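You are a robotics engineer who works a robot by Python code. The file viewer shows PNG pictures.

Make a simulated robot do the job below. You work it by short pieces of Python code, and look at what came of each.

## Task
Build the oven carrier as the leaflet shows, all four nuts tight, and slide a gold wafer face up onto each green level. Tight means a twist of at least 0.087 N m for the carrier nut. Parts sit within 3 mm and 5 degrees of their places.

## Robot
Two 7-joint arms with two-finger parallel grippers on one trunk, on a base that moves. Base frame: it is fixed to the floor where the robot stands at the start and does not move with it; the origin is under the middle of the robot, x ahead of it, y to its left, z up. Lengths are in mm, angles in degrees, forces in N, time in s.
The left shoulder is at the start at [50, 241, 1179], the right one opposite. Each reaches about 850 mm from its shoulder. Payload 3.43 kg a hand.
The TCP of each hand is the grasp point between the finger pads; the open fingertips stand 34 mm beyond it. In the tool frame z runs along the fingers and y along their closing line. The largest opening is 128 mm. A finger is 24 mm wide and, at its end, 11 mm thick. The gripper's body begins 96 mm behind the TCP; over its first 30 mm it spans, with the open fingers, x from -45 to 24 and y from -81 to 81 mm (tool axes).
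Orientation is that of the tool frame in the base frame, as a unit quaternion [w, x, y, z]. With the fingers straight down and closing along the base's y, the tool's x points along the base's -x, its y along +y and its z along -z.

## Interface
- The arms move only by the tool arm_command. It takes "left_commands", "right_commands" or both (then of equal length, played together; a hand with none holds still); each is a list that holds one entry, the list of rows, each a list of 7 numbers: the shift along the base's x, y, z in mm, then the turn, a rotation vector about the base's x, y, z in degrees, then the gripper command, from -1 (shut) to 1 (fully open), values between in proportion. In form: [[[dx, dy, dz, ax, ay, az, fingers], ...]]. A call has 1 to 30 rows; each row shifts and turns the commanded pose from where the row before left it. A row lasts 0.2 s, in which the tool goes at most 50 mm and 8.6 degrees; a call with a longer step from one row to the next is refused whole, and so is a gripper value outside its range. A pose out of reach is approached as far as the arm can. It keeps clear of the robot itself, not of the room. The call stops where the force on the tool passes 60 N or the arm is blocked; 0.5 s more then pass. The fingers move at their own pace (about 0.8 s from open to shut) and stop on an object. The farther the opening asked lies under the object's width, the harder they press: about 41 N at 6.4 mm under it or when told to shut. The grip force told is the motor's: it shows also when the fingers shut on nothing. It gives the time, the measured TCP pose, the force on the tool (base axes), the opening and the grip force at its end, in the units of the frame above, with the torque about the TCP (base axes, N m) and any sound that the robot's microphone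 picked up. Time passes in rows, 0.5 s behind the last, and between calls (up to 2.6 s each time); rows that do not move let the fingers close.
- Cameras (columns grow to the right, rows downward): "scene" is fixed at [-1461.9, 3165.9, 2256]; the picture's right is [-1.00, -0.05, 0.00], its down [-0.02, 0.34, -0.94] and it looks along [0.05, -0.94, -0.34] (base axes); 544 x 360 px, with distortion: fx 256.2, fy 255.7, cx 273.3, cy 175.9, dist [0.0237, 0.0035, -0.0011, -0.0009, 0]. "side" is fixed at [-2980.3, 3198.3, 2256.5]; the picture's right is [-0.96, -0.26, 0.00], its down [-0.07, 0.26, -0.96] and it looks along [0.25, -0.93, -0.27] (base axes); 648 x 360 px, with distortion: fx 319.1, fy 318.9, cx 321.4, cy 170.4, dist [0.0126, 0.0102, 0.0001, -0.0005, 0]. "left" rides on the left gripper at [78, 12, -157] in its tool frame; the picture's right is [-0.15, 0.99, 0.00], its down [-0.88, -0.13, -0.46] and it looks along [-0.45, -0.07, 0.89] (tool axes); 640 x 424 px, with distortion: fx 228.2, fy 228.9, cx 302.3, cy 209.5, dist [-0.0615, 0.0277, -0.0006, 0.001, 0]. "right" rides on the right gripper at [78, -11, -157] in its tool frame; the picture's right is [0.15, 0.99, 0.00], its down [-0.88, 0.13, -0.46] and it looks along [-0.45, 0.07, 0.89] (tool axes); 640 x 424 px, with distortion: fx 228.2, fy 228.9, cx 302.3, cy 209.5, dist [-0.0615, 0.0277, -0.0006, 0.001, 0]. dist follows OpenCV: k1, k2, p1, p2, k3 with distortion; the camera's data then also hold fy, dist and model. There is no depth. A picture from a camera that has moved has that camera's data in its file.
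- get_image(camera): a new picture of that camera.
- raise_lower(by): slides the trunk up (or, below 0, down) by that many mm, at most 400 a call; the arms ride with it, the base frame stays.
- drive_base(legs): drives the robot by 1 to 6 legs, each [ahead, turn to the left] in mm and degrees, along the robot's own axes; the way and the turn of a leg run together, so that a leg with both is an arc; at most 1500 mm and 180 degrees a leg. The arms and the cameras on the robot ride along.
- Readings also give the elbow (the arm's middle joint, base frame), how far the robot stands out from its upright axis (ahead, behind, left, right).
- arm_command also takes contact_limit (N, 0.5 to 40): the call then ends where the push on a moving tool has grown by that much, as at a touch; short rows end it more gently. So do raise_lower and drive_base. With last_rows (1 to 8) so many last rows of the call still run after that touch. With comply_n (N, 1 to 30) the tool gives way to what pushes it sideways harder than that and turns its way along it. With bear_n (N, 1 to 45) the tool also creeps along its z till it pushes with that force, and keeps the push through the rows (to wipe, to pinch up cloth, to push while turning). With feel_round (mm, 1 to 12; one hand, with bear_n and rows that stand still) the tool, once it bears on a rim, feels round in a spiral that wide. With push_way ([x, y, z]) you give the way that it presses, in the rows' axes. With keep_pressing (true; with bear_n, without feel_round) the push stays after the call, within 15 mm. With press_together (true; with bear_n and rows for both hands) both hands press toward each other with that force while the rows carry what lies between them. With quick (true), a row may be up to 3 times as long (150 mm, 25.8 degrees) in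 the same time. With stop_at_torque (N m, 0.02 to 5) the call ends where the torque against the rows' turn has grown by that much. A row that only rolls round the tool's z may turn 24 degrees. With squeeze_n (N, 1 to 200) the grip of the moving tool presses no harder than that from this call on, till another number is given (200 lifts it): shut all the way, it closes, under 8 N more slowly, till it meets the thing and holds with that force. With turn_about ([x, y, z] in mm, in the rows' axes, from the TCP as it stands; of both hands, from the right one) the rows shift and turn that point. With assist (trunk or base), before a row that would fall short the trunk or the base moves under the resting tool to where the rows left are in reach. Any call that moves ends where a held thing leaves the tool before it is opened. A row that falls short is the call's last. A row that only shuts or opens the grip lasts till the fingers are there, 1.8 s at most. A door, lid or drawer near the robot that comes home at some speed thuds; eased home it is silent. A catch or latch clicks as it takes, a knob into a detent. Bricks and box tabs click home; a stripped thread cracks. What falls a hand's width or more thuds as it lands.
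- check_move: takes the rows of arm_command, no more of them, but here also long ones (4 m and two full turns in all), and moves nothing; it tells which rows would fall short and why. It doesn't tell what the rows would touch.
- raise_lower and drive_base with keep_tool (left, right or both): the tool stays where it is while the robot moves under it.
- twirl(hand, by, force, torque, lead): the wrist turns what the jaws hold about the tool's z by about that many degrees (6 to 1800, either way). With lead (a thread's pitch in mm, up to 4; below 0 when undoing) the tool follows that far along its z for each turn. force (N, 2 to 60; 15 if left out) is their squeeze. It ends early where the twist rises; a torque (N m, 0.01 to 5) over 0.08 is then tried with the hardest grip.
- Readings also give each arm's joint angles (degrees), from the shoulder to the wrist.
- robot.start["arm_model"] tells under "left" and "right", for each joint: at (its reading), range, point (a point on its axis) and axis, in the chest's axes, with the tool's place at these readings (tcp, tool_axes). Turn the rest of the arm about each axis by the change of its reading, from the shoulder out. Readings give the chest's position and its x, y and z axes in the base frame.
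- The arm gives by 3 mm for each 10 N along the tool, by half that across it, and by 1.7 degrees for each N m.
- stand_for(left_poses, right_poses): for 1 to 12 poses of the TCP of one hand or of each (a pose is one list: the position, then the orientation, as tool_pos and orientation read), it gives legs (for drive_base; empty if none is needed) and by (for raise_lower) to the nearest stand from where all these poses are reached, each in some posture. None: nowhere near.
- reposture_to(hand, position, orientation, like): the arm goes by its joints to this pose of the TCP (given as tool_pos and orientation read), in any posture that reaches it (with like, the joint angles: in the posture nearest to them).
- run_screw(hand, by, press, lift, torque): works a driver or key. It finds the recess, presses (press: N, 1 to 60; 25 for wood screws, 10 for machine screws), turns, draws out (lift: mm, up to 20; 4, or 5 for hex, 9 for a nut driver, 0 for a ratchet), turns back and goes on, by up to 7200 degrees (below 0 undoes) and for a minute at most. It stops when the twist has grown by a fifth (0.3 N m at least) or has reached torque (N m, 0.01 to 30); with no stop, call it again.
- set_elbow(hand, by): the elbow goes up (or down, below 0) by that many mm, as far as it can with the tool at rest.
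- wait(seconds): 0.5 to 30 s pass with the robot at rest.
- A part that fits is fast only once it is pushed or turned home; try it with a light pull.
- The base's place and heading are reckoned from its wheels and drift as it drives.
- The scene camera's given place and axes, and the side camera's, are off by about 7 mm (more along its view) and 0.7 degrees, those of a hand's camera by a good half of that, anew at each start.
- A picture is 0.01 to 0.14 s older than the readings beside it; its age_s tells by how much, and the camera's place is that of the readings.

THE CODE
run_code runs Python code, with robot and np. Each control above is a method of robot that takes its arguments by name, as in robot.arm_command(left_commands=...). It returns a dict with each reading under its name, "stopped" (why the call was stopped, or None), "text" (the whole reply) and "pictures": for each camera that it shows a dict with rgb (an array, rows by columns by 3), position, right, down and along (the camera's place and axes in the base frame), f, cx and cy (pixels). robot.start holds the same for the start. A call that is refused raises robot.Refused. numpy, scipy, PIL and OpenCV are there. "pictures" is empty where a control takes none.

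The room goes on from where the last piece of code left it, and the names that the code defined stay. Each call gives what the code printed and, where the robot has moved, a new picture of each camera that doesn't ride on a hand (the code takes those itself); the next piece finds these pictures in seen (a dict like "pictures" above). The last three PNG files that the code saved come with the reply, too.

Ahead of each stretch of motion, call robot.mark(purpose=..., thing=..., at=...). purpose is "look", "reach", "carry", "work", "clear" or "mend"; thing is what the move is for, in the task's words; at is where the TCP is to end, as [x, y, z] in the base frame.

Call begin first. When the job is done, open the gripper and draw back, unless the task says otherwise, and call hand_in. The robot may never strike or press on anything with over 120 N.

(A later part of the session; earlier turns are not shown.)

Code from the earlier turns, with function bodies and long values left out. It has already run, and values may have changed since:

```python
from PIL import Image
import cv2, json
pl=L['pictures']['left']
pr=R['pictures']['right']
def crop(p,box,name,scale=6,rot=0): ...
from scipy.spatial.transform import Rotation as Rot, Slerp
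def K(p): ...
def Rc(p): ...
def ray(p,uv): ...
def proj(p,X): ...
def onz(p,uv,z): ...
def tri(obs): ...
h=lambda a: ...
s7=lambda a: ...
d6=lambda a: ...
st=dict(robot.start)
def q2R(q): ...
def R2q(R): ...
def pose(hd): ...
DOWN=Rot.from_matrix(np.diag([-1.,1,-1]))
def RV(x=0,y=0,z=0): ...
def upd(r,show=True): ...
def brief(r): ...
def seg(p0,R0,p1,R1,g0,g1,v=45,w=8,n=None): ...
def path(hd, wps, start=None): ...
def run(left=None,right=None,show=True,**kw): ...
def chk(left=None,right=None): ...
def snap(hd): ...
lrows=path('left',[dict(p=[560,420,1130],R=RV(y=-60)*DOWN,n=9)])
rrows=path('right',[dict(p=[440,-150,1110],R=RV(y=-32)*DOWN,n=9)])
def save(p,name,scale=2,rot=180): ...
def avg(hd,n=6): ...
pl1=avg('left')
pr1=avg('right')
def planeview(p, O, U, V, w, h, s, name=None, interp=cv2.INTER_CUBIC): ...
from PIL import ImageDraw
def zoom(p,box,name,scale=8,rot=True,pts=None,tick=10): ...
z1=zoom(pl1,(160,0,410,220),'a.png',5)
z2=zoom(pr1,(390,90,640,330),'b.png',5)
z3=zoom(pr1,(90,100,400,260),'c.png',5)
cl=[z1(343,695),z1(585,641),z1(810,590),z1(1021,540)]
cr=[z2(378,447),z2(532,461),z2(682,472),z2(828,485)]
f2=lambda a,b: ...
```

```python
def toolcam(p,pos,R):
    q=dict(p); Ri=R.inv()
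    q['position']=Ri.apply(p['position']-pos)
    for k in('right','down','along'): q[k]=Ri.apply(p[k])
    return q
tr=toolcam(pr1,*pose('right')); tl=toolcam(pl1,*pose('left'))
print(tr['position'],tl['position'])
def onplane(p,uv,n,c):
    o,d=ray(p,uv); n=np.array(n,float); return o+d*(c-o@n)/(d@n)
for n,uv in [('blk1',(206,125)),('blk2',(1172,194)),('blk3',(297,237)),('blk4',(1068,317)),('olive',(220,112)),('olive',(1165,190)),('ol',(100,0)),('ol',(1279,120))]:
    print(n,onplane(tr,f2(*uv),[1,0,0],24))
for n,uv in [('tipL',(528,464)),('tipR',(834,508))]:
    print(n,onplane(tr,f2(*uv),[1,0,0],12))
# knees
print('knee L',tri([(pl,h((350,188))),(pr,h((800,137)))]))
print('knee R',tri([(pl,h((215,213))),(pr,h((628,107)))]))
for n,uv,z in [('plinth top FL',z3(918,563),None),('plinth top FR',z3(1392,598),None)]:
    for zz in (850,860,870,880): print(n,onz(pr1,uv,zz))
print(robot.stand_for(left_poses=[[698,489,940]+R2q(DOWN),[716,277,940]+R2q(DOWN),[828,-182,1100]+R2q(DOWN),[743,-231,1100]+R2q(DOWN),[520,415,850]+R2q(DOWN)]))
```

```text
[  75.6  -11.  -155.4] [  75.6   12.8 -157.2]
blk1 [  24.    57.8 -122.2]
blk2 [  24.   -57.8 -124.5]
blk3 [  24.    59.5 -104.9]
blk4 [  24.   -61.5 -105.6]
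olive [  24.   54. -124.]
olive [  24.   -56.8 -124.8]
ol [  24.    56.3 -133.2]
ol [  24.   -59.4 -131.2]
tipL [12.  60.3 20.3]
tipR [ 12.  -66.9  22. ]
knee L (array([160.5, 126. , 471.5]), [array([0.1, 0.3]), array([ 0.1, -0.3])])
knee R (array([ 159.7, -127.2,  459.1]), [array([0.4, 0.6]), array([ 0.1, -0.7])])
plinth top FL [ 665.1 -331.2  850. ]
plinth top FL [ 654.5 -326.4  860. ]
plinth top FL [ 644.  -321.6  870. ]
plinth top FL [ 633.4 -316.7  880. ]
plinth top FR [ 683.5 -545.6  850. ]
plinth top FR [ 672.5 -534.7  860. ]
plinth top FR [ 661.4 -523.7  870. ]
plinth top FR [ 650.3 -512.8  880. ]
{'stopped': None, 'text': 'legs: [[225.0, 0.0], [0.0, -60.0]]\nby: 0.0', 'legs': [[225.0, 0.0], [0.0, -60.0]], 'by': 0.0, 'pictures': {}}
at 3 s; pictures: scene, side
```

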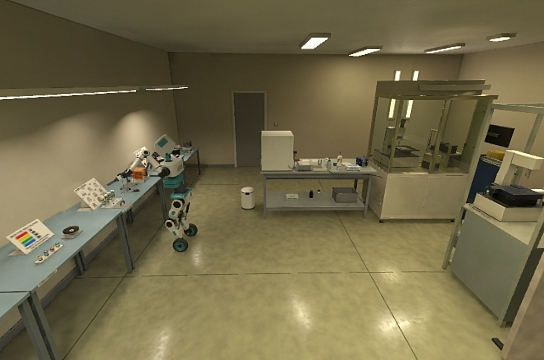

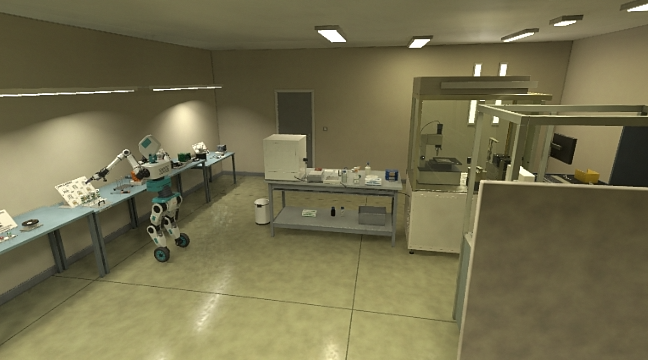

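```python
AM=robot.start['arm_model']
from scipy.optimize import least_squares
def rod(a,t):
    Kx=np.array([[0,-a[2],a[1]],[a[2],0,-a[0]],[-a[1],a[0],0]]); return np.eye(3)+np.sin(t)*Kx+(1-np.cos(t))*Kx@Kx
AMn={hd:dict(at=np.array(m['at']),pt=np.array(m['point']),ax=np.array([np.array(a)/np.linalg.norm(a) for a in m['axis']]),tcp=np.array(m['tcp']),R=np.array(m['tool_axes']).T,rg=np.array(m['range'])) for hd,m in AM.items()}
def fk(hd,q,full=False):
    m=AMn[hd]; R=np.eye(3); t=np.zeros(3); pts=[];axs=[]
    for i in range(7):
        pts.append(R@m['pt'][i]+t); axs.append(R@m['ax'][i])
        Ri=rod(m['ax'][i],np.radians(q[i]-m['at'][i])); ti=m['pt'][i]-Ri@m['pt'][i]
        t=R@ti+t; R=R@Ri
    if full: return R@m['tcp']+t,R@m['R'],np.array(pts),np.array(axs)
    return R@m['tcp']+t,R@m['R']
def ik(hd,p,Rm,q0,margin=3,it=60):
    m=AMn[hd]; q=np.array(q0,float); lo=m['rg'][:,0]+margin; hi=m['rg'][:,1]-margin; mid=(lo+hi)/2
    q=np.clip(q,lo,hi)
    for k in range(it):
        P,R,pts,axs=fk(hd,q,True)
        e=np.r_[p-P,200*Rot.from_matrix(Rm@R.T).as_rotvec()]
        if np.linalg.norm(e)<0.3: break
        J=np.vstack([np.cross(axs,P-pts).T,200*axs.T])
        act=np.ones(7)
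        for _ in range(3):
            Ja=J*act; dq=np.degrees(Ja.T@np.linalg.solve(Ja@Ja.T+100*np.eye(6),e))
            bad=((q<=lo+1e-6)&(dq<0))|((q>=hi-1e-6)&(dq>0))
            if not bad.any(): break
            act[bad]=0
        s=max(1,np.abs(dq).max()/15); q=np.clip(q+dq/s,lo,hi)
    return q,np.linalg.norm(e)
def tochest(p,R,stand):
    x,y,th,zc=stand; Z=RV(z=th).inv()
    return Z.apply(np.array(p,float)-[x,y,zc]),(Z*R).as_matrix()
r=upd(robot.wait(seconds=0.5)); print(r['text'])
p=snap('left');print(toolcam(p,*pose('left'))['position']);p=snap('right');print(toolcam(p,*pose('right'))['position'])
print(fk('left',st['left_joint angles'])[0]+st['chest position'])
print([np.linalg.norm(AMn['left']['pt'][3]-AMn['left']['pt'][1]),np.linalg.norm(AMn['left']['pt'][5]-AMn['left']['pt'][3])])
```

```text
t 3.5 stopped: None
  left [559.2, 419.0, 1129.1] [0.5, 0.002, 0.866, 0.0] F [0.2, -0.5, -0.1] M [-0.02, 0.0, 0.0] op 127.9 gf 0.0
  right [440.0, -150.3, 1110.3] [0.275, 0.0, 0.961, 0.0] F [-0.8, -0.3, 0.9] M [0.03, -0.02, 0.01] op 128.2 gf 0.1
clock: 3.5
left_tool_pos: [559.2, 419.0, 1129.1]
left_orientation: [0.5, 0.002, 0.866, 0.0]
left_ft_force: [0.2, -0.5, -0.1]
left_mean force: [-0.2, 0.0, -0.16]
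left_moment: [-0.02, 0.0, 0.0]
left_opening: 127.9
left_grip_force: 0.0
left_joint angles: [141.9, -11.9, 131.6, 115.4, 119.7, 56.4, 64.2]
left_elbow: [248.9, 192.4, 1412.8]
right_tool_pos: [440.0, -150.3, 1110.3]
right_orientation: [0.275, 0.0, 0.961, 0.0]
right_ft_force: [-0.8, -0.3, 0.9]
right_mean force: [0.16, 0.13, -0.1]
right_moment: [0.03, -0.02, 0.01]
right_opening: 128.2
right_grip_force: 0.1
right_joint angles: [103.5, 43.5, -76.4, 126.7, -100.3, 98.4, -99.1]
right_elbow: [280.9, -438.6, 1239.9]
trunk travel left (down, up): [-350.0, 51.0]
robot x, y, heading: [-1.0, 1.4, 0.0]
stands out: [595.0, 280.0, 501.0, 505.0]
chest position: [-0.8, 0.6, 1181.1]
chest axes: [[1.0, 0.0, 0.0], [0.0, 1.0, 0.0], [0.0, 0.0, 1.0]]
[  75.9   12.9 -157.2]
[  75.6  -11.  -155.4]
[ 558.7  419.2 1129.7]
[np.float64(310.6576733319169), np.float64(300.58125357380493)]
at 4 s; pictures: scene, side
```

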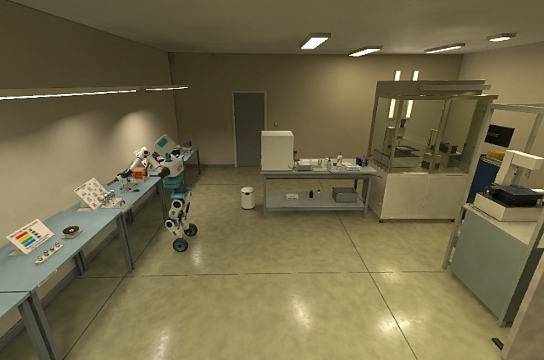

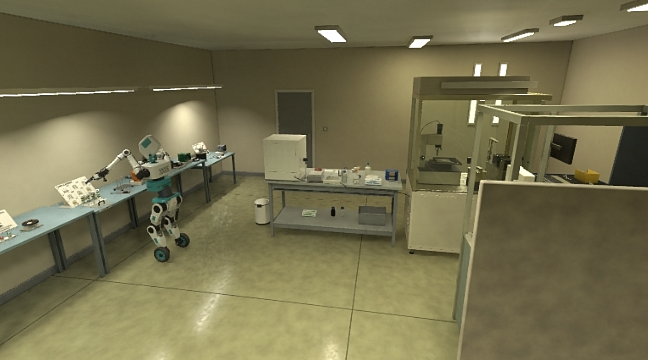

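```python
np.set_printoptions(precision=3,suppress=True,linewidth=160)
s0=robot.start
for hd,p0,p1 in(('left',pl,pl1),('right',pr,pr1)):
    a=toolcam(p0,np.array(s0[hd+'_tool_pos']),q2R(s0[hd+'_orientation'])); b=toolcam(p1,*pose(hd))
    print(hd,a['position'],b['position'],np.degrees(Rot.from_matrix(Rc(a)@Rc(b).T).as_rotvec()))
    print(Rc(a).T)
np.set_printoptions(precision=1,suppress=True,linewidth=160)
def ikbest(hd,p,R,stand,seeds,margin=3):
    pc,Rm=tochest(p,R,stand); best=None
    for s in seeds:
        q,e=ik(hd,pc,Rm,s,margin)
        if best is None or e<best[1]-0.5: best=(q,e)
        if e<0.5: break
    return best
seedsL=[s0['left_joint angles'],[90,30,60,70,70,90,60],[100,10,90,50,90,90,0]]
tg=[[698,489,940],[698,489,1100],[716,277,940],[828,-182,1110],[743,-231,1110],[821,-97,1110],[743,-231,950],[520,415,860],[626,481,860]]
for stand in [(230,0,-30,1200),(230,0,-45,1200),(260,-60,-30,1200),(260,-60,-30,1229),(280,-100,-20,1229),(290,-140,0,1229)]:
    print(stand)
    for t in tg:
        q,e=ikbest('left',t,RV(z=5)*DOWN,stand,seedsL); print('   ',t,q,round(e,1))
```

```text
left [  77.287   12.313 -156.631] [  75.669   12.524 -156.82 ] [ 0.092 -0.135  0.04 ]
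[[-0.146  0.989  0.   ]
 [-0.881 -0.13  -0.455]
 [-0.45  -0.067  0.89 ]]
right [  76.   -11.  -156.2] [  75.251  -11.    -155.085] [-0.048  0.08  -0.046]
[[ 0.146  0.989 -0.001]
 [-0.881  0.13  -0.456]
 [-0.45   0.068  0.89 ]]
(230, 0, -30, 1200)
    [698, 489, 940] [100.5  28.3  97.9  97.8  82.4  76.2  90.5] 0.0
    [698, 489, 1100] [115.8  24.7  76.6  92.3  66.7  90.9  95.1] 0.2
    [716, 277, 940] [ 93.5 -12.3  97.6 120.8  90.6  82.3 106.7] 0.0
    [828, -182, 1110] [129.9 -20.  144.   68.6  60.2  75.9 169. ] 101.3
    [743, -231, 1110] [126.8 -20.  144.   63.5  65.   87.5 169. ] 143.5
    [821, -97, 1110] [136.  -20.  143.6  79.5  52.9  74.2 169. ] 67.6
    [743, -231, 950] [108.2 -20.  144.   60.6  71.4  75.7 169. ] 130.6
    [520, 415, 860] [ 97.3  32.  113.7 132.4 104.6  65.6  48.8] 0.1
    [626, 481, 860] [ 95.   32.4 110.3 108.   93.1  66.8  74.7] 0.0
(230, 0, -45, 1200)
    [698, 489, 940] [110.8  52.4  89.9  95.2  78.5  72.7  84.2] 0.0
    [698, 489, 1100] [128.7  44.9  62.7  89.7  63.7  88.2  89.3] 0.0
    [716, 277, 940] [ 98.2  11.7  97.9 125.6  88.9  77.6  93.4] 0.1
    [828, -182, 1110] [ 99.7 -20.   78.6  69.   92.4 112.  169. ] 63.4
    [743, -231, 1110] [141.1 -20.  144.   93.3  60.3  71.3 169. ] 98.4
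    [821, -97, 1110] [100.6 -20.   78.7  77.4  83.6 112.  169. ] 30.4
    [743, -231, 950] [120.5 -20.  144.   90.   70.9  62.1 169. ] 77.6
    [520, 415, 860] [110.9  61.7 100.1 126.6  99.6  61.3  40.2] 0.0
    [626, 481, 860] [106.3  59.5 102.6 103.8  87.9  62.2  68.2] 0.0
(260, -60, -30, 1200)
    [698, 489, 940] [103.6  39.7  96.5  90.8  79.4  74.8  86.6] 0.2
    [698, 489, 1100] [120.5  35.   73.6  85.2  65.4  89.9  91.2] 0.1
    [716, 277, 940] [ 96.1  -1.   98.6 122.   89.3  79.6  94.5] 0.0
    [828, -182, 1110] [135.  -20.  144.   77.6  55.   77.9 169. ] 81.0
    [743, -231, 1110] [132.5 -20.  144.   74.6  60.   89.9 169. ] 131.2
    [821, -97, 1110] [141.9 -20.  144.   89.2  47.3  73.1 169. ] 46.6
    [743, -231, 950] [112.4 -20.  144.   71.4  67.5  78.3 169. ] 123.5
    [520, 415, 860] [103.6  46.8 107.9 123.6  98.   61.7  44. ] 0.2
    [626, 481, 860] [ 98.2  45.2 108.7  99.9  88.3  64.8  71.2] 0.3
(260, -60, -30, 1229)
    [698, 489, 940] [100.2  40.8 101.2  90.   81.9  72.3  86.2] 0.0
    [698, 489, 1100] [117.4  35.7  77.4  87.4  67.8  87.1  90.1] 0.1
    [716, 277, 940] [ 93.5  -0.3 102.9 121.3  93.7  77.2  94. ] 0.0
    [828, -182, 1110] [131.9 -20.  144.   77.9  56.5  76.  169. ] 78.3
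    [743, -231, 1110] [129.1 -20.  144.   74.7  61.3  88.  169. ] 130.4
    [821, -97, 1110] [138.5 -20.  144.   89.7  49.1  71.  169. ] 43.7
    [743, -231, 950] [108.6 -20.  144.   69.9  68.9  75.8 169. ] 120.9
    [520, 415, 860] [ 98.8  48.7 115.2 121.3 102.4  60.   43. ] 0.0
    [626, 481, 860] [ 94.2  46.7 114.5  97.8  90.8  62.4  71. ] 0.0
(280, -100, -20, 1229)
    [698, 489, 940] [ 96.5  32.9 102.5  84.2  82.7  74.6  89.5] 0.1
    [698, 489, 1100] [113.3  29.6  82.3  81.4  69.5  89.   92.8] 0.0
    [716, 277, 940] [ 92.6  -7.5 102.4 116.9  93.1  78.1  95.5] 0.0
    [828, -182, 1110] [125.7 -20.  144.   63.6  56.8  87.  169. ] 98.0
    [743, -231, 1110] [122.4 -20.  144.   59.4  61.5  98.  169. ] 158.0
    [821, -97, 1110] [132.6 -20.  144.   76.6  49.5  82.3 169. ] 63.0
    [743, -231, 950] [101.9 -20.  144.   54.8  66.9  84.2 169. ] 149.6
    [520, 415, 860] [ 95.2  37.9 116.6 117.4 100.8  61.7  47.9] 0.0
    [626, 481, 860] [ 90.4  37.2 114.6  92.7  90.9  65.1  75. ] 0.0
(290, -140, 0, 1229)
    [698, 489, 940] [ 90.5  14.9 101.2  67.2  85.1  79.7 103.5] 0.1
    [698, 489, 1100] [105.8  14.6  88.9  64.   74.9  94.  105.7] 0.0
    [716, 277, 940] [103.7 -19.9 116.2 101.1  80.7  66.9 108.7] 0.0
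    [828, -182, 1110] [108.3 -20.  144.   21.5  60.5  99.6 169. ] 140.4
    [743, -231, 1110] [102.9 -20.  144.   10.9  64.3 108.2 169. ] 197.3
    [821, -97, 1110] [115.  -20.  144.   35.5  54.   99.8 169. ] 104.2
    [743, -231, 950] [ 82.6 -20.  144.    8.1  62.7  92.5 169. ] 182.4
    [520, 415, 860] [ 88.9   9.1 114.8 109.4  99.7  67.3  64.4] 0.0
    [626, 481, 860] [ 84.9  14.6 110.   79.9  91.8  70.7  89.4] 0.2
at 4 s; pictures: none, as the robot has not moved
```

```python
def margin(hd,q):
    rg=AMn[hd]['rg']; return np.minimum(q-rg[:,0],rg[:,1]-q)
def ikm(hd,p,R,stand,seed):
    # IK that maximises distance from limits
    pc,Rm=tochest(p,R,stand); rg=AMn[hd]['rg']; mid=rg.mean(1); hw=(rg[:,1]-rg[:,0])/2
    def f(q):
        P,Rr=fk(hd,q); mg=np.minimum(q-rg[:,0],rg[:,1]-q)
        return np.r_[pc-P,200*Rot.from_matrix(Rm@Rr.T).as_rotvec(),0.05*np.maximum(0,30-mg)]
    s=least_squares(f,np.clip(seed,rg[:,0]+1,rg[:,1]-1),bounds=(rg[:,0],rg[:,1]),max_nfev=40)
    return s.x,np.linalg.norm(s.fun[:6])
inS=[110,10,90,90,80,85,90]; outS=[90,40,-70,90,-80,100,-60]
def ev(stand,tg,seed,hd='left',pr_=True):
    worst=99
    for t,yaw in tg:
        q,e=ikm(hd,t,RV(z=yaw)*DOWN,stand,seed); mg=margin(hd,q).min() if e<1 else -e
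        worst=min(worst,mg)
        if pr_: print('   ',t,yaw,q,round(e,1),round(mg,1))
    return worst
tg=[([698,489,940],-30),([698,489,1100],-30),([716,277,940],-30),([828,-182,1110],-85),([743,-231,1110],-85),([743,-231,950],-85),([520,415,860],-85),([626,481,860],-30),([785,-145,1030],-85)]
for stand in [(230,0,-45,1200),(240,-40,-55,1200),(260,-60,-30,1200)]:
    for nm,sd in(('in',inS),('out',outS)):
        print(stand,nm); ev(stand,tg,sd)
```

```text
(230, 0, -45, 1200) in
    [698, 489, 940] -30 [106.5  52.4  90.8  95.2  81.   75.3  48.7] 0.0 39.7
    [698, 489, 1100] -30 [133.   43.3  63.3  89.7  60.1  85.   56. ] 0.0 30.0
    [716, 277, 940] -30 [ 93.4  11.1  96.2 125.5  91.3  82.5  58.4] 0.0 18.5
    [828, -182, 1110] -85 [125.8 -22.2 126.6  69.1  51.9  84.7 105.8] 0.0 0.8
    [743, -231, 1110] -85 [135.  -23.  147.   70.5  40.8  82.7 119.3] 21.2 -21.2
    [743, -231, 950] -85 [118.2 -23.  147.   74.6  49.7  66.3 112.8] 30.9 -30.9
    [520, 415, 860] -85 [ 99.9  60.4 106.8 126.5 101.7  66.8 -48.6] 0.0 17.5
    [626, 481, 860] -30 [ 98.6  58.5 105.8 103.8  91.1  66.4  33.1] 0.0 40.2
    [785, -145, 1030] -85 [133.6 -23.  144.   92.   46.1  63.3 101.6] 0.0 0.0
(230, 0, -45, 1200) out
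    [698, 489, 940] -30 [ -36.9  128.8  -96.7   95.2 -123.9  -53.7 -122. ] 0.0 18.2
    [698, 489, 1100] -30 [  82.1  141.7  -66.3  111.   -90.   108.7 -172. ] 114.1 -114.1
    [716, 277, 940] -30 [  80.7  132.5  -91.7  125.6  -89.9   79.5 -172. ] 0.2 0.0
    [828, -182, 1110] -85 [ 100.    43.   -79.3   81.8  -90.   106.5 -172. ] 43.3 -43.3
    [743, -231, 1110] -85 [  95.8   32.1  -71.7   78.7  -89.5  111.7 -172. ] 2.9 -2.9
    [743, -231, 950] -85 [  91.8   36.4  -95.3   84.7  -88.1   86.  -171.8] 0.0 0.2
    [520, 415, 860] -85 [  24.8  137.5 -127.5  126.5 -164.    -5.9 -172. ] 3.4 -3.4
    [626, 481, 860] -30 [ -36.   119.2  -95.1  103.8 -109.4  -43.4 -142.4] 0.0 27.8
    [785, -145, 1030] -85 [  92.    51.2  -80.9   95.7  -89.9  100.5 -172. ] 17.1 -17.1
(240, -40, -55, 1200) in
    [698, 489, 940] -30 [131.8  75.4  65.6  80.8  77.4  75.5  48.2] 0.0 38.2
    [698, 489, 1100] -30 [147.9  68.8  31.7  75.   73.3  96.6  50.3] 0.0 18.4
    [716, 277, 940] -30 [ 91.1  37.3  94.7 121.4  92.   85.   46.2] 0.0 22.6
    [828, -182, 1110] -85 [137.2 -15.  128.   90.6  42.7  74.   97.4] 0.0 8.0
    [743, -231, 1110] -85 [148.3 -23.  144.4  99.3  38.1  69.1 110.6] 0.0 0.0
    [743, -231, 950] -85 [129.7 -23.  146.9 105.8  55.9  49.5  99.1] 0.0 0.0
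    [520, 415, 860] -85 [ 91.3  83.7 108.6 111.5  97.4  71.4 -46.4] 0.0 32.5
    [626, 481, 860] -30 [ 98.1  82.8 102.2  88.6  88.4  69.9  34. ] 0.0 44.8
    [785, -145, 1030] -85 [138.4 -16.8 134.6 109.9  47.8  57.5  88.8] 0.0 6.2
(240, -40, -55, 1200) out
    [698, 489, 940] -30 [ -37.2  106.1 -121.    80.8 -106.7  -72.3 -130.9] 0.0 26.0
    [698, 489, 1100] -30 [  84.1  147.   -70.3   99.9  -98.1  115.  -172. ] 162.8 -162.8
    [716, 277, 940] -30 [  52.2  147.   -95.9  126.9  -86.3   54.  -172. ] 35.6 -35.6
    [828, -182, 1110] -85 [  93.3   63.8  -67.6   95.8  -88.2  115.  -172. ] 26.6 -26.6
    [743, -231, 1110] -85 [ 125.6   55.4 -110.4   99.4  -69.2   96.3 -168.4] 0.1 3.6
    [743, -231, 950] -85 [  94.3   60.4  -98.   105.9  -89.1   85.4 -164.7] 0.0 7.3
    [520, 415, 860] -85 [  34.3  138.8 -147.   112.6 -164.   -16.7 -172. ] 20.9 -20.9
    [626, 481, 860] -30 [ -35.9   98.1 -117.2   88.6  -98.   -63.7 -145.5] 0.0 26.5
    [785, -145, 1030] -85 [  72.1   73.2  -56.5  111.1  -89.8  107.5 -172. ] 8.0 -8.0
(260, -60, -30, 1200) in
    [698, 489, 940] -30 [105.7  39.9  96.8  90.7  77.7  73.2  51.9] 0.0 41.8
    [698, 489, 1100] -30 [126.8  33.6  76.1  85.1  59.4  85.   58.8] 0.0 30.0
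    [716, 277, 940] -30 [117.2   4.6 111.  122.   76.3  57.2  62.5] 0.0 22.0
    [828, -182, 1110] -85 [130.6 -23.  147.   60.9  40.5  85.  110.3] 16.5 -16.5
    [743, -231, 1110] -85 [120.9 -23.  147.   37.3  42.6 104.3 125.8] 69.9 -69.9
    [743, -231, 950] -85 [104.  -23.  147.   39.9  43.7  88.5 123. ] 81.3 -81.3
    [520, 415, 860] -85 [ 96.4  45.1 110.1 123.6 100.3  67.1 -45. ] 0.0 20.4
    [626, 481, 860] -30 [101.1  45.9 108.5  99.9  86.4  62.7  36.4] 0.0 38.5
    [785, -145, 1030] -85 [128.9 -23.  147.   78.3  47.2  76.4  97.2] 47.0 -47.0
(260, -60, -30, 1200) out
    [698, 489, 940] -30 [ -38.   135.9  -79.6   90.7 -137.7  -48.9 -112.2] 0.0 11.1
    [698, 489, 1100] -30 [  70.2  129.1  -61.8  110.4  -90.    99.8 -172. ] 119.5 -119.5
    [716, 277, 940] -30 [  73.9  116.6  -84.7  123.1  -90.    78.9 -172. ] 6.1 -6.1
    [828, -182, 1110] -85 [  99.    30.1  -77.5   82.6  -90.   105.7 -172. ] 49.1 -49.1
    [743, -231, 1110] -85 [  94.9   19.5  -69.9   80.2  -89.8  111.8 -172. ] 7.7 -7.7
    [743, -231, 950] -85 [  90.5   23.7  -93.3   85.9  -90.    86.9 -172. ] 4.0 -4.0
    [520, 415, 860] -85 [  10.   132.2 -106.4  123.6 -163.8   -8.2 -172. ] 0.0 0.0
    [626, 481, 860] -30 [ -29.1  125.9  -81.4   99.9 -134.7  -31.9 -125.3] 0.0 21.1
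    [785, -145, 1030] -85 [  92.6   38.2  -81.9   96.4  -90.    99.5 -172. ] 23.5 -23.5
at 4 s; pictures: none, as the robot has not moved
```

```python
S=avg('scene',8);D=avg('side',8)
def grid(p,box,name,scale,pts):
    return zoom(p,box,name,scale,rot=False,pts=proj(p,pts))
box=[[x,y,z] for x in(-100,0,100) for y in(-200,200) for z in(820,)]+[[160,126,471],[0,200,100],[0,-200,100],[456,0,818],[440,215,818],[412,590,818],[50,241,1179]]
zs=grid(S,(110,160,210,260),'a.png',10,box); zd=grid(D,(90,170,200,270),'b.png',10,box)
zoom(pl,(0,0,260,130),'c.png',5,rot=False,pts=proj(pl,[[x,y,820] for x in(0,50,100,150) for y in(0,100,150,200)]))
tg=[([698,489,940],40),([698,489,1100],40),([716,277,940],40),([828,-182,1110],5),([743,-231,1110],5),([743,-231,950],5),([520,415,860],95),([626,481,860],40),([785,-145,1030],95)]
for stand in [(250,-60,-30,1200),(250,-60,-20,1200),(270,-60,-20,1200),(270,-120,-15,1200),(300,-140,0,1200),(300,-200,0,1200)]:
    print(stand); ev(stand,tg,[90,70,-80,90,-85,95,-60])
```

```text
(250, -60, -30, 1200)
    [698, 489, 940] 40 [  82.4  125.4  -92.8   89.   -85.4   81.1 -146.8] 0.0 21.6
    [698, 489, 1100] 40 [  57.7  129.8  -61.9   83.4  -70.3   94.3 -150.6] 0.0 17.2
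    [716, 277, 940] 40 [  88.   115.3  -93.5  120.1  -91.9   85.  -105.2] 0.0 23.9
    [828, -182, 1110] 5 [ 120.7   22.5 -118.6   65.4  -58.    88.8 -109.6] 0.0 26.2
    [743, -231, 1110] 5 [ 119.9   18.8 -109.9   76.   -60.4   88.6  -93.2] 0.0 26.4
    [743, -231, 950] 5 [ 92.9  23.2 -96.8  82.8 -86.6  84.7 -85.7] 0.0 30.3
    [520, 415, 860] 95 [  18.4  133.8 -107.2  123.   -34.4   10.1 -122.9] 0.0 13.2
    [626, 481, 860] 40 [  59.3  129.3 -105.8   98.7  -72.4   49.  -150.1] 0.0 17.7
    [785, -145, 1030] 95 [ 110.7   36.2 -108.    89.1  -73.3   85.    -5.5] 0.0 30.0
(250, -60, -20, 1200)
    [698, 489, 940] 40 [  82.1  109.9  -89.8   88.2  -87.1   82.9 -141.9] 0.0 30.1
    [698, 489, 1100] 40 [  37.3  120.1  -43.6   82.6  -66.4   90.9 -147. ] 0.0 24.1
    [716, 277, 940] 40 [  77.4   97.   -83.1  115.3  -91.    84.3 -101.6] 0.0 28.7
    [828, -182, 1110] 5 [ 116.3    4.1 -118.4   46.4  -53.4   90.9 -119.1] 0.0 24.1
    [743, -231, 1110] 5 [ 118.     2.8 -109.9   61.   -56.9   89.1 -102.1] 0.0 25.8
    [743, -231, 950] 5 [ 92.4   7.2 -96.6  68.7 -85.5  85.  -93.8] 0.0 30.0
    [520, 415, 860] 95 [ 31.  130.4 -93.7 124.9 -82.3  28.4 -76.5] 0.0 16.6
    [626, 481, 860] 40 [  58.8  117.1  -95.    99.2  -79.7   55.6 -141.7] 0.0 29.9
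    [785, -145, 1030] 95 [ 107.7   20.1 -105.9   76.   -71.5   85.1  -12.3] 0.0 29.9
(270, -60, -20, 1200)
    [698, 489, 940] 40 [  82.8  113.6  -90.6   92.   -87.3   82.7 -141.7] 0.0 30.3
    [698, 489, 1100] 40 [  42.7  122.6  -48.    86.5  -66.7   91.  -146.8] 0.0 24.0
    [716, 277, 940] 40 [  75.   100.2  -81.6  119.5  -90.8   83.2 -100.5] 0.0 24.5
    [828, -182, 1110] 5 [ 118.6    6.4 -118.    54.3  -53.2   88.9 -114.6] 0.0 26.1
    [743, -231, 1110] 5 [ 120.3    3.4 -111.    66.2  -54.9   86.9  -98.9] 0.0 26.4
    [743, -231, 950] 5 [ 92.4   7.9 -96.3  73.5 -86.   85.  -89.7] 0.0 30.0
    [520, 415, 860] 95 [ 14.2 131.6 -90.8 126.8 -71.1  14.4 -84.9] 0.0 15.4
    [626, 481, 860] 40 [  53.8  119.9  -94.6  102.2  -77.7   51.4 -142.8] 0.0 27.1
    [785, -145, 1030] 95 [ 107.9   21.4 -104.7   81.1  -72.3   85.    -8.2] 0.0 30.0
(270, -120, -15, 1200)
    [698, 489, 940] 40 [  88.4  103.5  -93.4   77.   -88.5   85.2 -151.5] 0.0 20.5
    [698, 489, 1100] 40 [  37.9  109.   -34.2   71.   -77.5   99.7 -154.2] 0.0 15.3
    [716, 277, 940] 40 [  79.1   96.9  -84.6  110.8  -90.7   84.5 -111. ] 0.0 30.5
    [828, -182, 1110] 5 [ 119.2    9.9 -116.1   60.   -55.2   88.5 -117.1] 0.0 26.5
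    [743, -231, 1110] 5 [ 121.6    7.8 -110.    73.8  -55.8   85.9 -100.8] 0.0 29.1
    [743, -231, 950] 5 [ 92.7  11.9 -96.4  80.7 -86.4  84.7 -91.5] 0.0 30.3
    [520, 415, 860] 95 [ 27.  127.5 -90.  115.5 -67.8  29.4 -95. ] 0.0 19.5
    [626, 481, 860] 40 [  85.9  113.5 -107.1   88.6  -87.7   69.2 -150.6] 0.0 21.4
    [785, -145, 1030] 95 [ 108.3   24.4 -104.5   84.9  -72.8   85.   -12.4] 0.0 30.0
(300, -140, 0, 1200)
    [698, 489, 940] 40 [  92.    82.6  -97.    70.5  -88.1   85.3 -152.2] 0.0 19.8
    [698, 489, 1100] 40 [ 134.1   76.1 -120.9   64.1  -86.5  105.2 -154.3] 0.0 9.8
    [716, 277, 940] 40 [  93.2   76.5  -98.1  104.2  -90.5   85.  -112.3] 0.0 30.0
    [828, -182, 1110] 5 [ 116.2   -7.8 -110.6   47.6  -54.9   91.2 -124.1] 0.0 15.2
    [743, -231, 1110] 5 [ 117.9   -7.  -101.2   65.5  -58.8   89.2 -105.5] 0.0 16.0
    [743, -231, 950] 5 [ 91.5  -4.6 -94.6  72.9 -87.2  85.9 -97.7] 0.0 18.4
    [520, 415, 860] 95 [ 62.1 112.7 -92.3 112.7 -90.9  59.9 -85. ] 0.0 31.3
    [626, 481, 860] 40 [  82.1   93.4 -101.9   83.8  -87.3   70.4 -150. ] 0.0 22.0
    [785, -145, 1030] 95 [ 106.8    7.4 -101.8   76.4  -71.5   85.   -18.6] 0.0 30.0
(300, -200, 0, 1200)
    [698, 489, 940] 40 [  87.8   77.2  -92.5   51.2  -87.5   86.1 -166.1] 0.0 5.9
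    [698, 489, 1100] 40 [ 127.6   69.6 -120.3   42.5  -85.7  102.8 -170. ] 0.0 2.0
    [716, 277, 940] 40 [  94.    79.9  -98.9   96.6  -89.9   85.  -123.4] 0.0 30.0
    [828, -182, 1110] 5 [ 117.1    4.  -108.9   60.5  -58.5   89.9 -123.1] 0.0 25.1
    [743, -231, 1110] 5 [ 120.7    3.9 -104.1   77.9  -57.6   86.3 -106. ] 0.0 26.9
    [743, -231, 950] 5 [ 92.4   6.6 -95.5  84.6 -87.1  85.  -97.2] 0.0 29.6
    [520, 415, 860] 95 [ 62.6 110.9 -92.5  99.9 -84.6  60.7 -97.6] 0.0 36.1
    [626, 481, 860] 40 [  22.4   89.   -42.    67.5  -83.2   71.6 -163. ] 0.0 9.0
    [785, -145, 1030] 95 [ 107.4   17.7 -102.3   84.8  -72.8   85.   -20.5] 0.0 30.0
at 4 s; pictures: a.png, b.png, c.png
```

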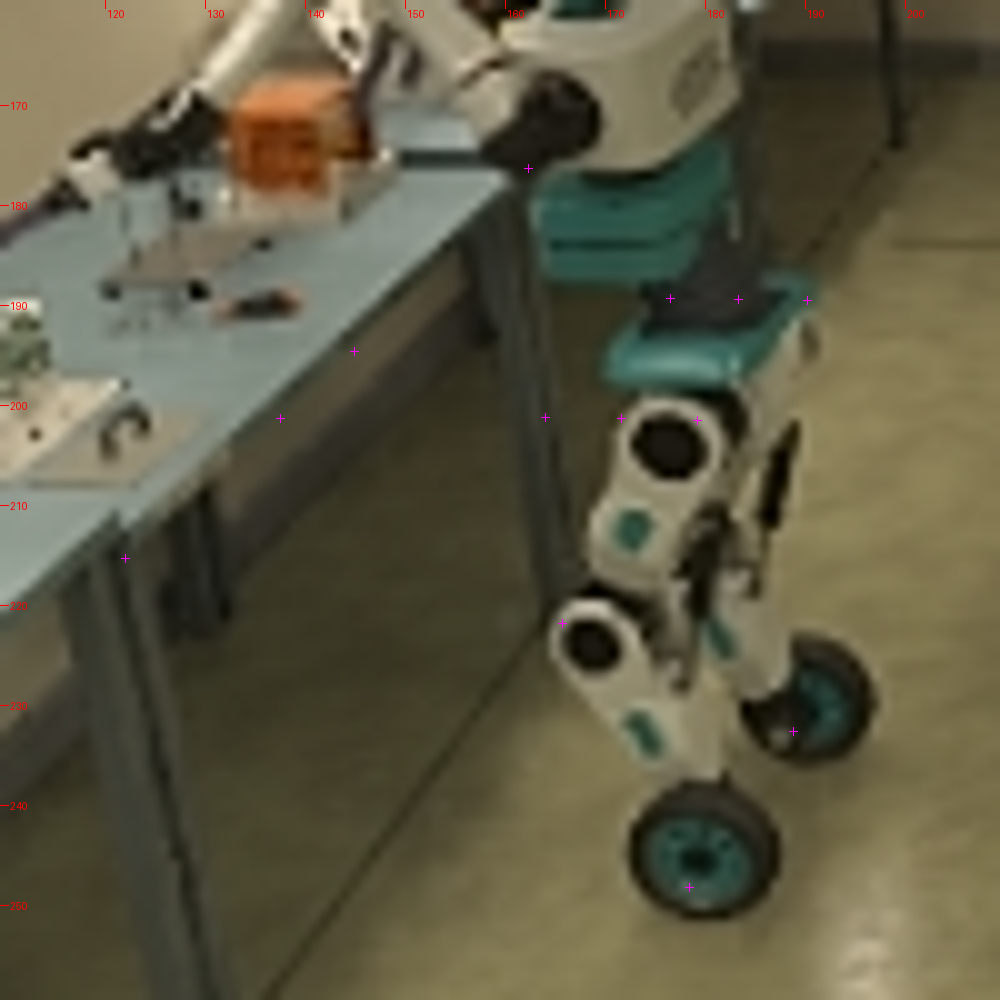

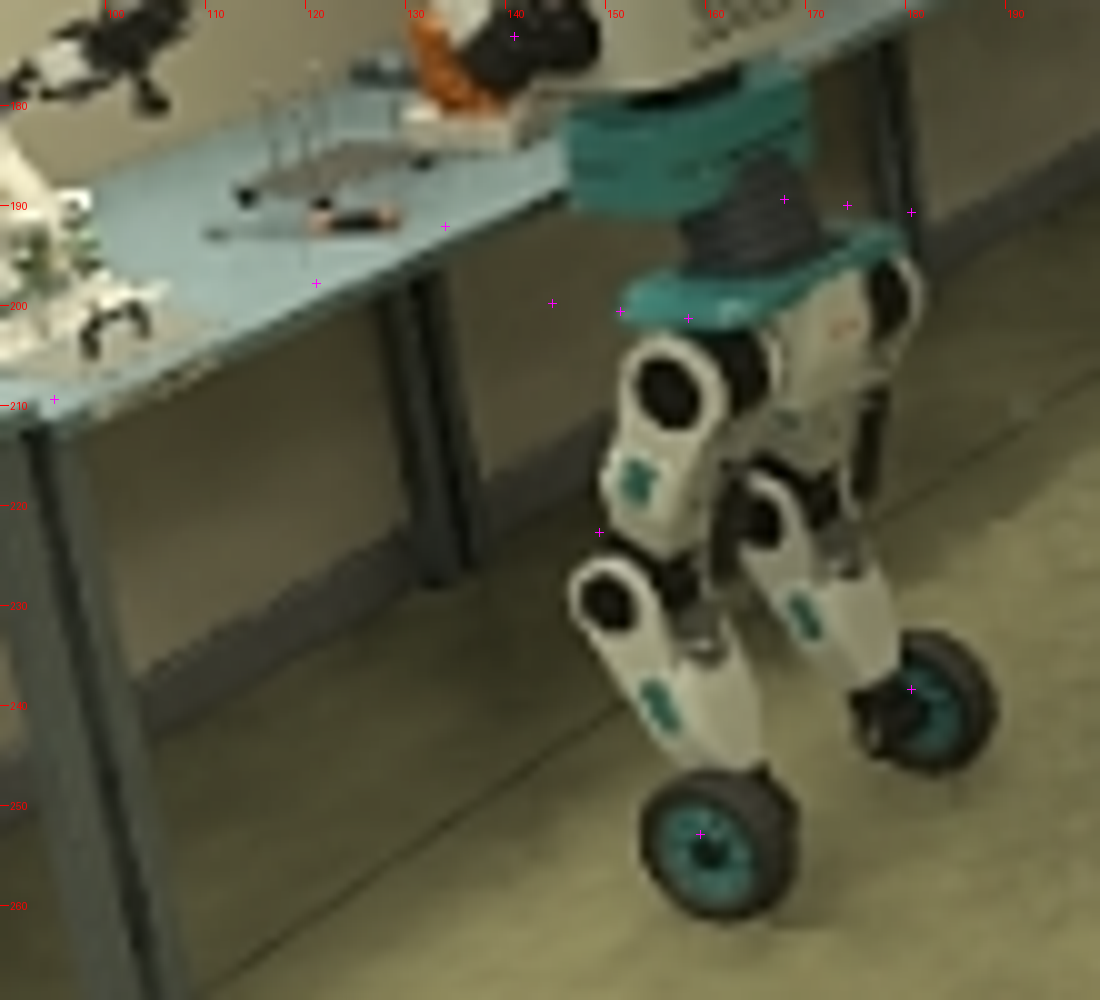

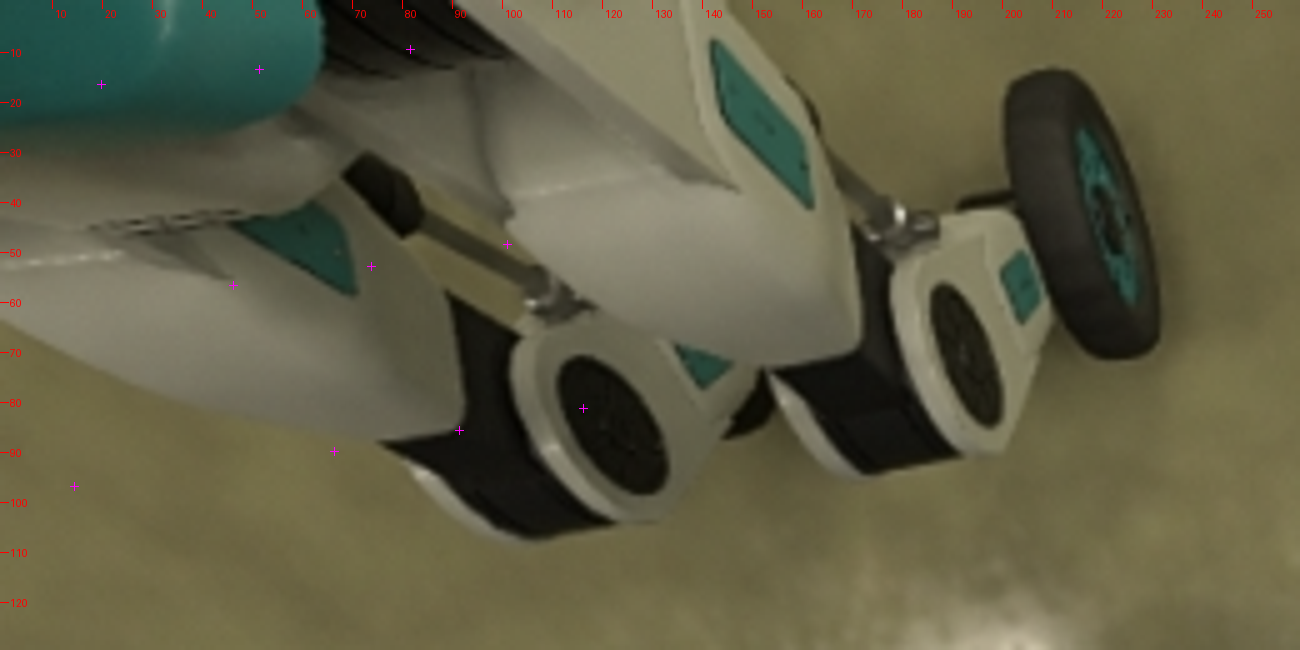

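```python
def arcs(legs,s=(0,0,0)):
    x,y,th=s; out=[]
    for d,a in legs:
        for i in range(20):
            t=np.radians(th+a/40); x+=d/20*np.cos(t); y+=d/20*np.sin(t); th+=a/20; out.append((x,y,th))
    return out
STAND=(290,-110,-15,1181)
sol=least_squares(lambda v:np.array(arcs([[v[0],v[1]],[v[0],-15-v[1]]],(-1,1.4,0))[-1][:2])-STAND[:2],[150,-30]).x
legs=[[round(sol[0],1),round(sol[1],1)],[round(sol[0],1),round(-15-sol[1],1)]];print(legs)
PL,RL=np.array([700,270,1070.]),RV(z=95)*DOWN
PR,RR=np.array([610,-320,1090.]),RV(z=38)*RV(y=-62)*DOWN
def pre(p,R):
    pc,Rm=tochest(p,R,STAND); return pc+[-1,1,1181],Rot.from_matrix(Rm)
pL,rL=pre(PL,RL);pR,rR=pre(PR,RR);print(pL,pR)
qL,e=ikm('left',PL,RL,STAND,[90,70,-80,90,-85,95,-60]);print(qL,e)
qR,e=ikm('right',PR,RR,STAND,st['right_joint angles']);print(qR,e)
for s in arcs(legs)[::5]:
    Z=RV(z=s[2]);print(np.array(s),Z.apply(pL)+[s[0],s[1],0],Z.apply(pR)+[s[0],s[1],0])
print('cassette top', [onz(pr1,z3(1470,320),z) for z in (990,1010,1030)], [onz(pr1,z3(1320,562),z) for z in (865,870)])
rrows=path('right',[dict(p=pR,R=rR)]);print(len(rrows));chk(right=rrows)
```

```text
[[np.float64(157.7), np.float64(-34.4)], [np.float64(157.7), np.float64(19.4)]]
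[ 296.7  474.2 1070. ] [ 362.4 -119.  1090. ]
[ 31.1 115.1 -22.9 115.  -66.3  90.2 -56.5] 0.03303434253923347
[  55.6   81.2  -46.6  144.   -90.1   39.2 -172. ] 21.414100897204236
[ 7.9 -0.1 -1.7] [ 318.7  464.9 1070. ] [ 366.6 -130.  1090. ]
[ 47.1  -4.2 -10.3] [ 423.9  409.1 1070. ] [ 382.3 -186.3 1090. ]
[ 85.2 -14.2 -18.9] [ 519.6  338.2 1070. ] [ 389.4 -244.3 1090. ]
[121.4 -29.7 -27.5] [ 603.6  253.7 1070. ] [ 387.8 -302.7 1090. ]
[154.9 -50.3 -33.4] [ 663.8  181.9 1070. ] [ 391.9 -349.3 1090. ]
[188.7 -70.6 -28.6] [ 676.1  203.8 1070. ] [ 450.1 -348.5 1090. ]
[224.1 -88.  -23.7] [ 686.5  226.7 1070. ] [ 508.  -342.8 1090. ]
[ 260.8 -102.3  -18.9] [ 695.   250.3 1070. ] [ 565.3 -332.2 1090. ]
cassette top [array([ 688.9, -510.5,  990. ]), array([ 651.7, -477.5, 1010. ]), array([ 614.5, -444.6, 1030. ])] [array([ 683.4, -507. ,  865. ]), array([ 677.6, -501.9,  870. ])]
8
right hand would fall short: row 4, 5, 6, 7, 8 (row 4: joint 4 at its end (1 is at the shoulder); short by 6.0 mm and 3.0 degrees; the last pose is in reach with the trunk moved by -100.0 mm; with assist the robot looks for a place from which the rows are in reach)
at 4 s; pictures: scene, side
```

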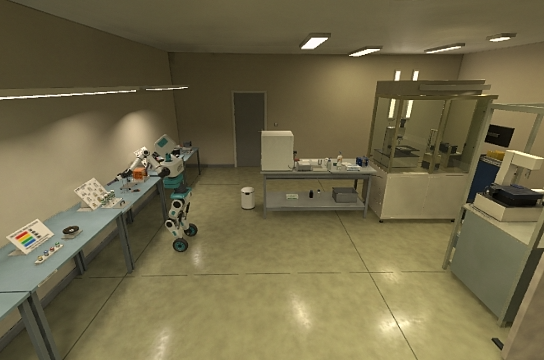

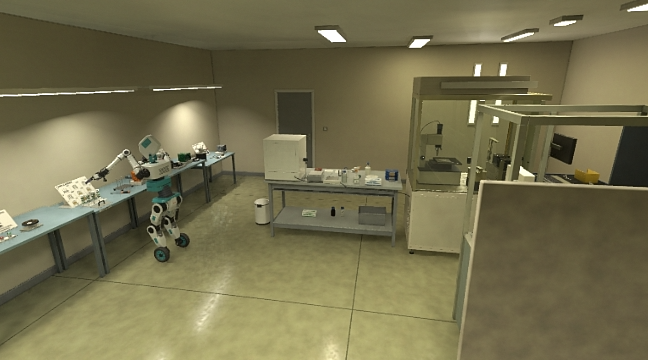

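```python
PR,RR=np.array([635,-410,1090.]),RV(z=18)*RV(y=-35)*DOWN
pR,rR=pre(PR,RR);print(pR)
rrows=path('right',[dict(p=pR,R=rR)]);print(len(rrows));r=chk(right=rrows)
qL,e=ikm('left',PL,RL,STAND,[100,110,-90,110,-85,95,-60]);print(qL,e,fk('left',qL,True)[2][3])
for q3 in(-60,-75,-90,-105):
    pc,Rm=tochest(PL,RL,STAND)
    f=lambda q:np.r_[pc-fk('left',q)[0],200*Rot.from_matrix(Rm@fk('left',q)[1].T).as_rotvec(),q[2]-q3]
    s=least_squares(f,[90,110,q3,110,-85,95,-60]);print(s.x,s.cost,fk('left',s.x,True)[2][3])
```

```text
[ 409.9 -199.5 1090. ]
5
every row is in reach
[ 36.3 110.4 -24.3 115.  -69.4  95.1 -54.5] 0.1262363745108636 [  5.5 534.7  91.5]
[ 84.   97.1 -60.  115.  -78.6 111.3 -49.7] 3.884813897068341e-26 [ 30.1 551.   12.2]
[100.5  96.3 -75.  115.  -79.7 113.4 -49.3] 1.3728953465725433e-26 [ 34.6 551.5   2.4]
[116.8  96.1 -90.  115.  -80.7 115.2 -48.9] 3.010536584439068e-24 [ 38.6 551.6  -5.7]
[ 133.1   96.3 -105.   115.   -81.6  117.   -48.6] 7.947710720190524e-26 [ 42.8 551.5 -13.8]
at 4 s; pictures: scene, side
```

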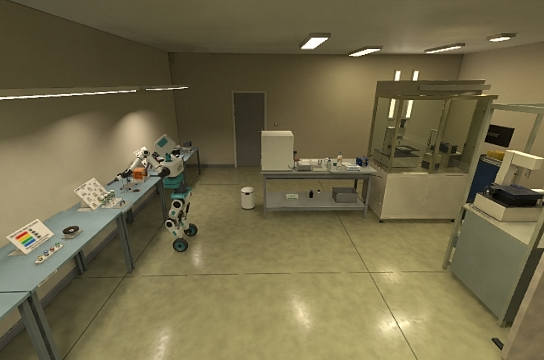

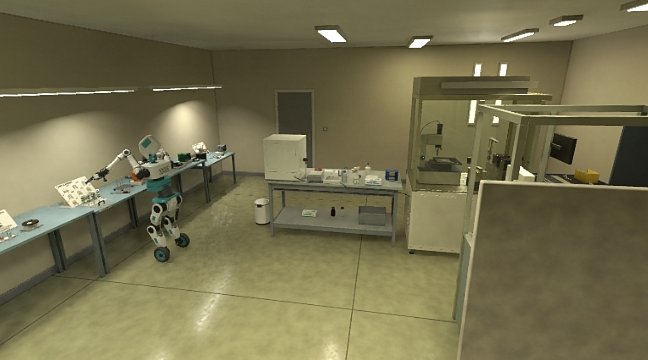

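```python
robot.mark(purpose='reach',thing='first spacer column',at=[700,270,1070])
run(right=rrows)
r=robot.reposture_to(hand='left',position=pL.tolist(),orientation=R2q(rL),like=[62,101,-43,115,-75,105,-51]); upd(r); print(r['left_joint angles'],r['left_elbow'],r['chest position'])
if not r['stopped']:
    r=robot.drive_base(legs=[[float(a),float(b)] for a,b in legs]); upd(r); print(r['text'])
    pl2=avg('left');pr2=avg('right'); st2=dict(st)
    save(pl2,'l.png');save(pr2,'r.png')
```

```text
t 5.0 stopped: None
  left [559.3, 418.8, 1129.4] [0.499, 0.002, 0.867, -0.001] F [0.6, -0.1, -0.4] M [-0.03, 0.02, 0.0] op 127.9 gf 0.1
  right [410.6, -197.6, 1091.7] [0.291, -0.272, 0.913, 0.087] F [0.3, 1.2, 0.1] M [-0.02, -0.01, -0.03] op 128.2 gf 0.1
t 14.1 stopped: None
  left [297.1, 473.3, 1068.8] [0.001, 0.819, -0.573, 0.0] F [-0.7, -0.9, -0.3] M [0.0, 0.02, 0.0] op 127.9 gf 0.1
  right [410.9, -197.6, 1091.3] [0.291, -0.271, 0.913, 0.086] F [0.2, 0.3, 0.4] M [0.02, -0.03, 0.0] op 128.2 gf 0.0
[63.3, 99.8, -41.9, 114.8, -76.3, 107.6, -51.0] [19.4, 549.0, 1213.3] [-0.5, -0.3, 1180.0]
t 17.5 stopped: None
  left [703.9, 264.0, 1070.1] [0.002, 0.735, -0.678, 0.0] F [-1.1, -0.2, 0.3] M [-0.02, 0.03, 0.0] op 127.9 gf 0.1
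  right [635.0, -415.4, 1090.9] [0.3, -0.147, 0.941, 0.047] F [0.4, -0.3, 0.4] M [-0.03, 0.01, -0.02] op 128.2 gf 0.1
clock: 17.5
left_tool_pos: [703.9, 264.0, 1070.1]
left_orientation: [0.002, 0.735, -0.678, 0.0]
left_ft_force: [-1.1, -0.2, 0.3]
left_moment: [-0.02, 0.03, 0.0]
left_opening: 127.9
left_grip_force: 0.1
left_joint angles: [63.2, 99.9, -41.9, 114.9, -76.2, 107.5, -50.9]
left_elbow: [458.5, 409.4, 1211.9]
right_tool_pos: [635.0, -415.4, 1090.9]
right_orientation: [0.3, -0.147, 0.941, 0.047]
right_ft_force: [0.4, -0.3, 0.4]
right_moment: [-0.03, 0.01, -0.02]
right_opening: 128.2
right_grip_force: 0.1
right_joint angles: [94.9, 71.7, -70.4, 135.3, -90.4, 75.8, -146.8]
right_elbow: [309.8, -668.3, 1195.8]
trunk travel left (down, up): [-351.0, 50.0]
robot x, y, heading: [289.6, -113.7, -15.6]
stands out: [476.0, 280.0, 610.0, 593.0]
chest position: [292.0, -114.1, 1179.7]
chest axes: [[0.9641, -0.2656, -0.0003], [0.2656, 0.9641, -0.0002], [0.0004, 0.0001, 1.0]]
at 18 s; pictures: scene, side, l.png, r.png
```

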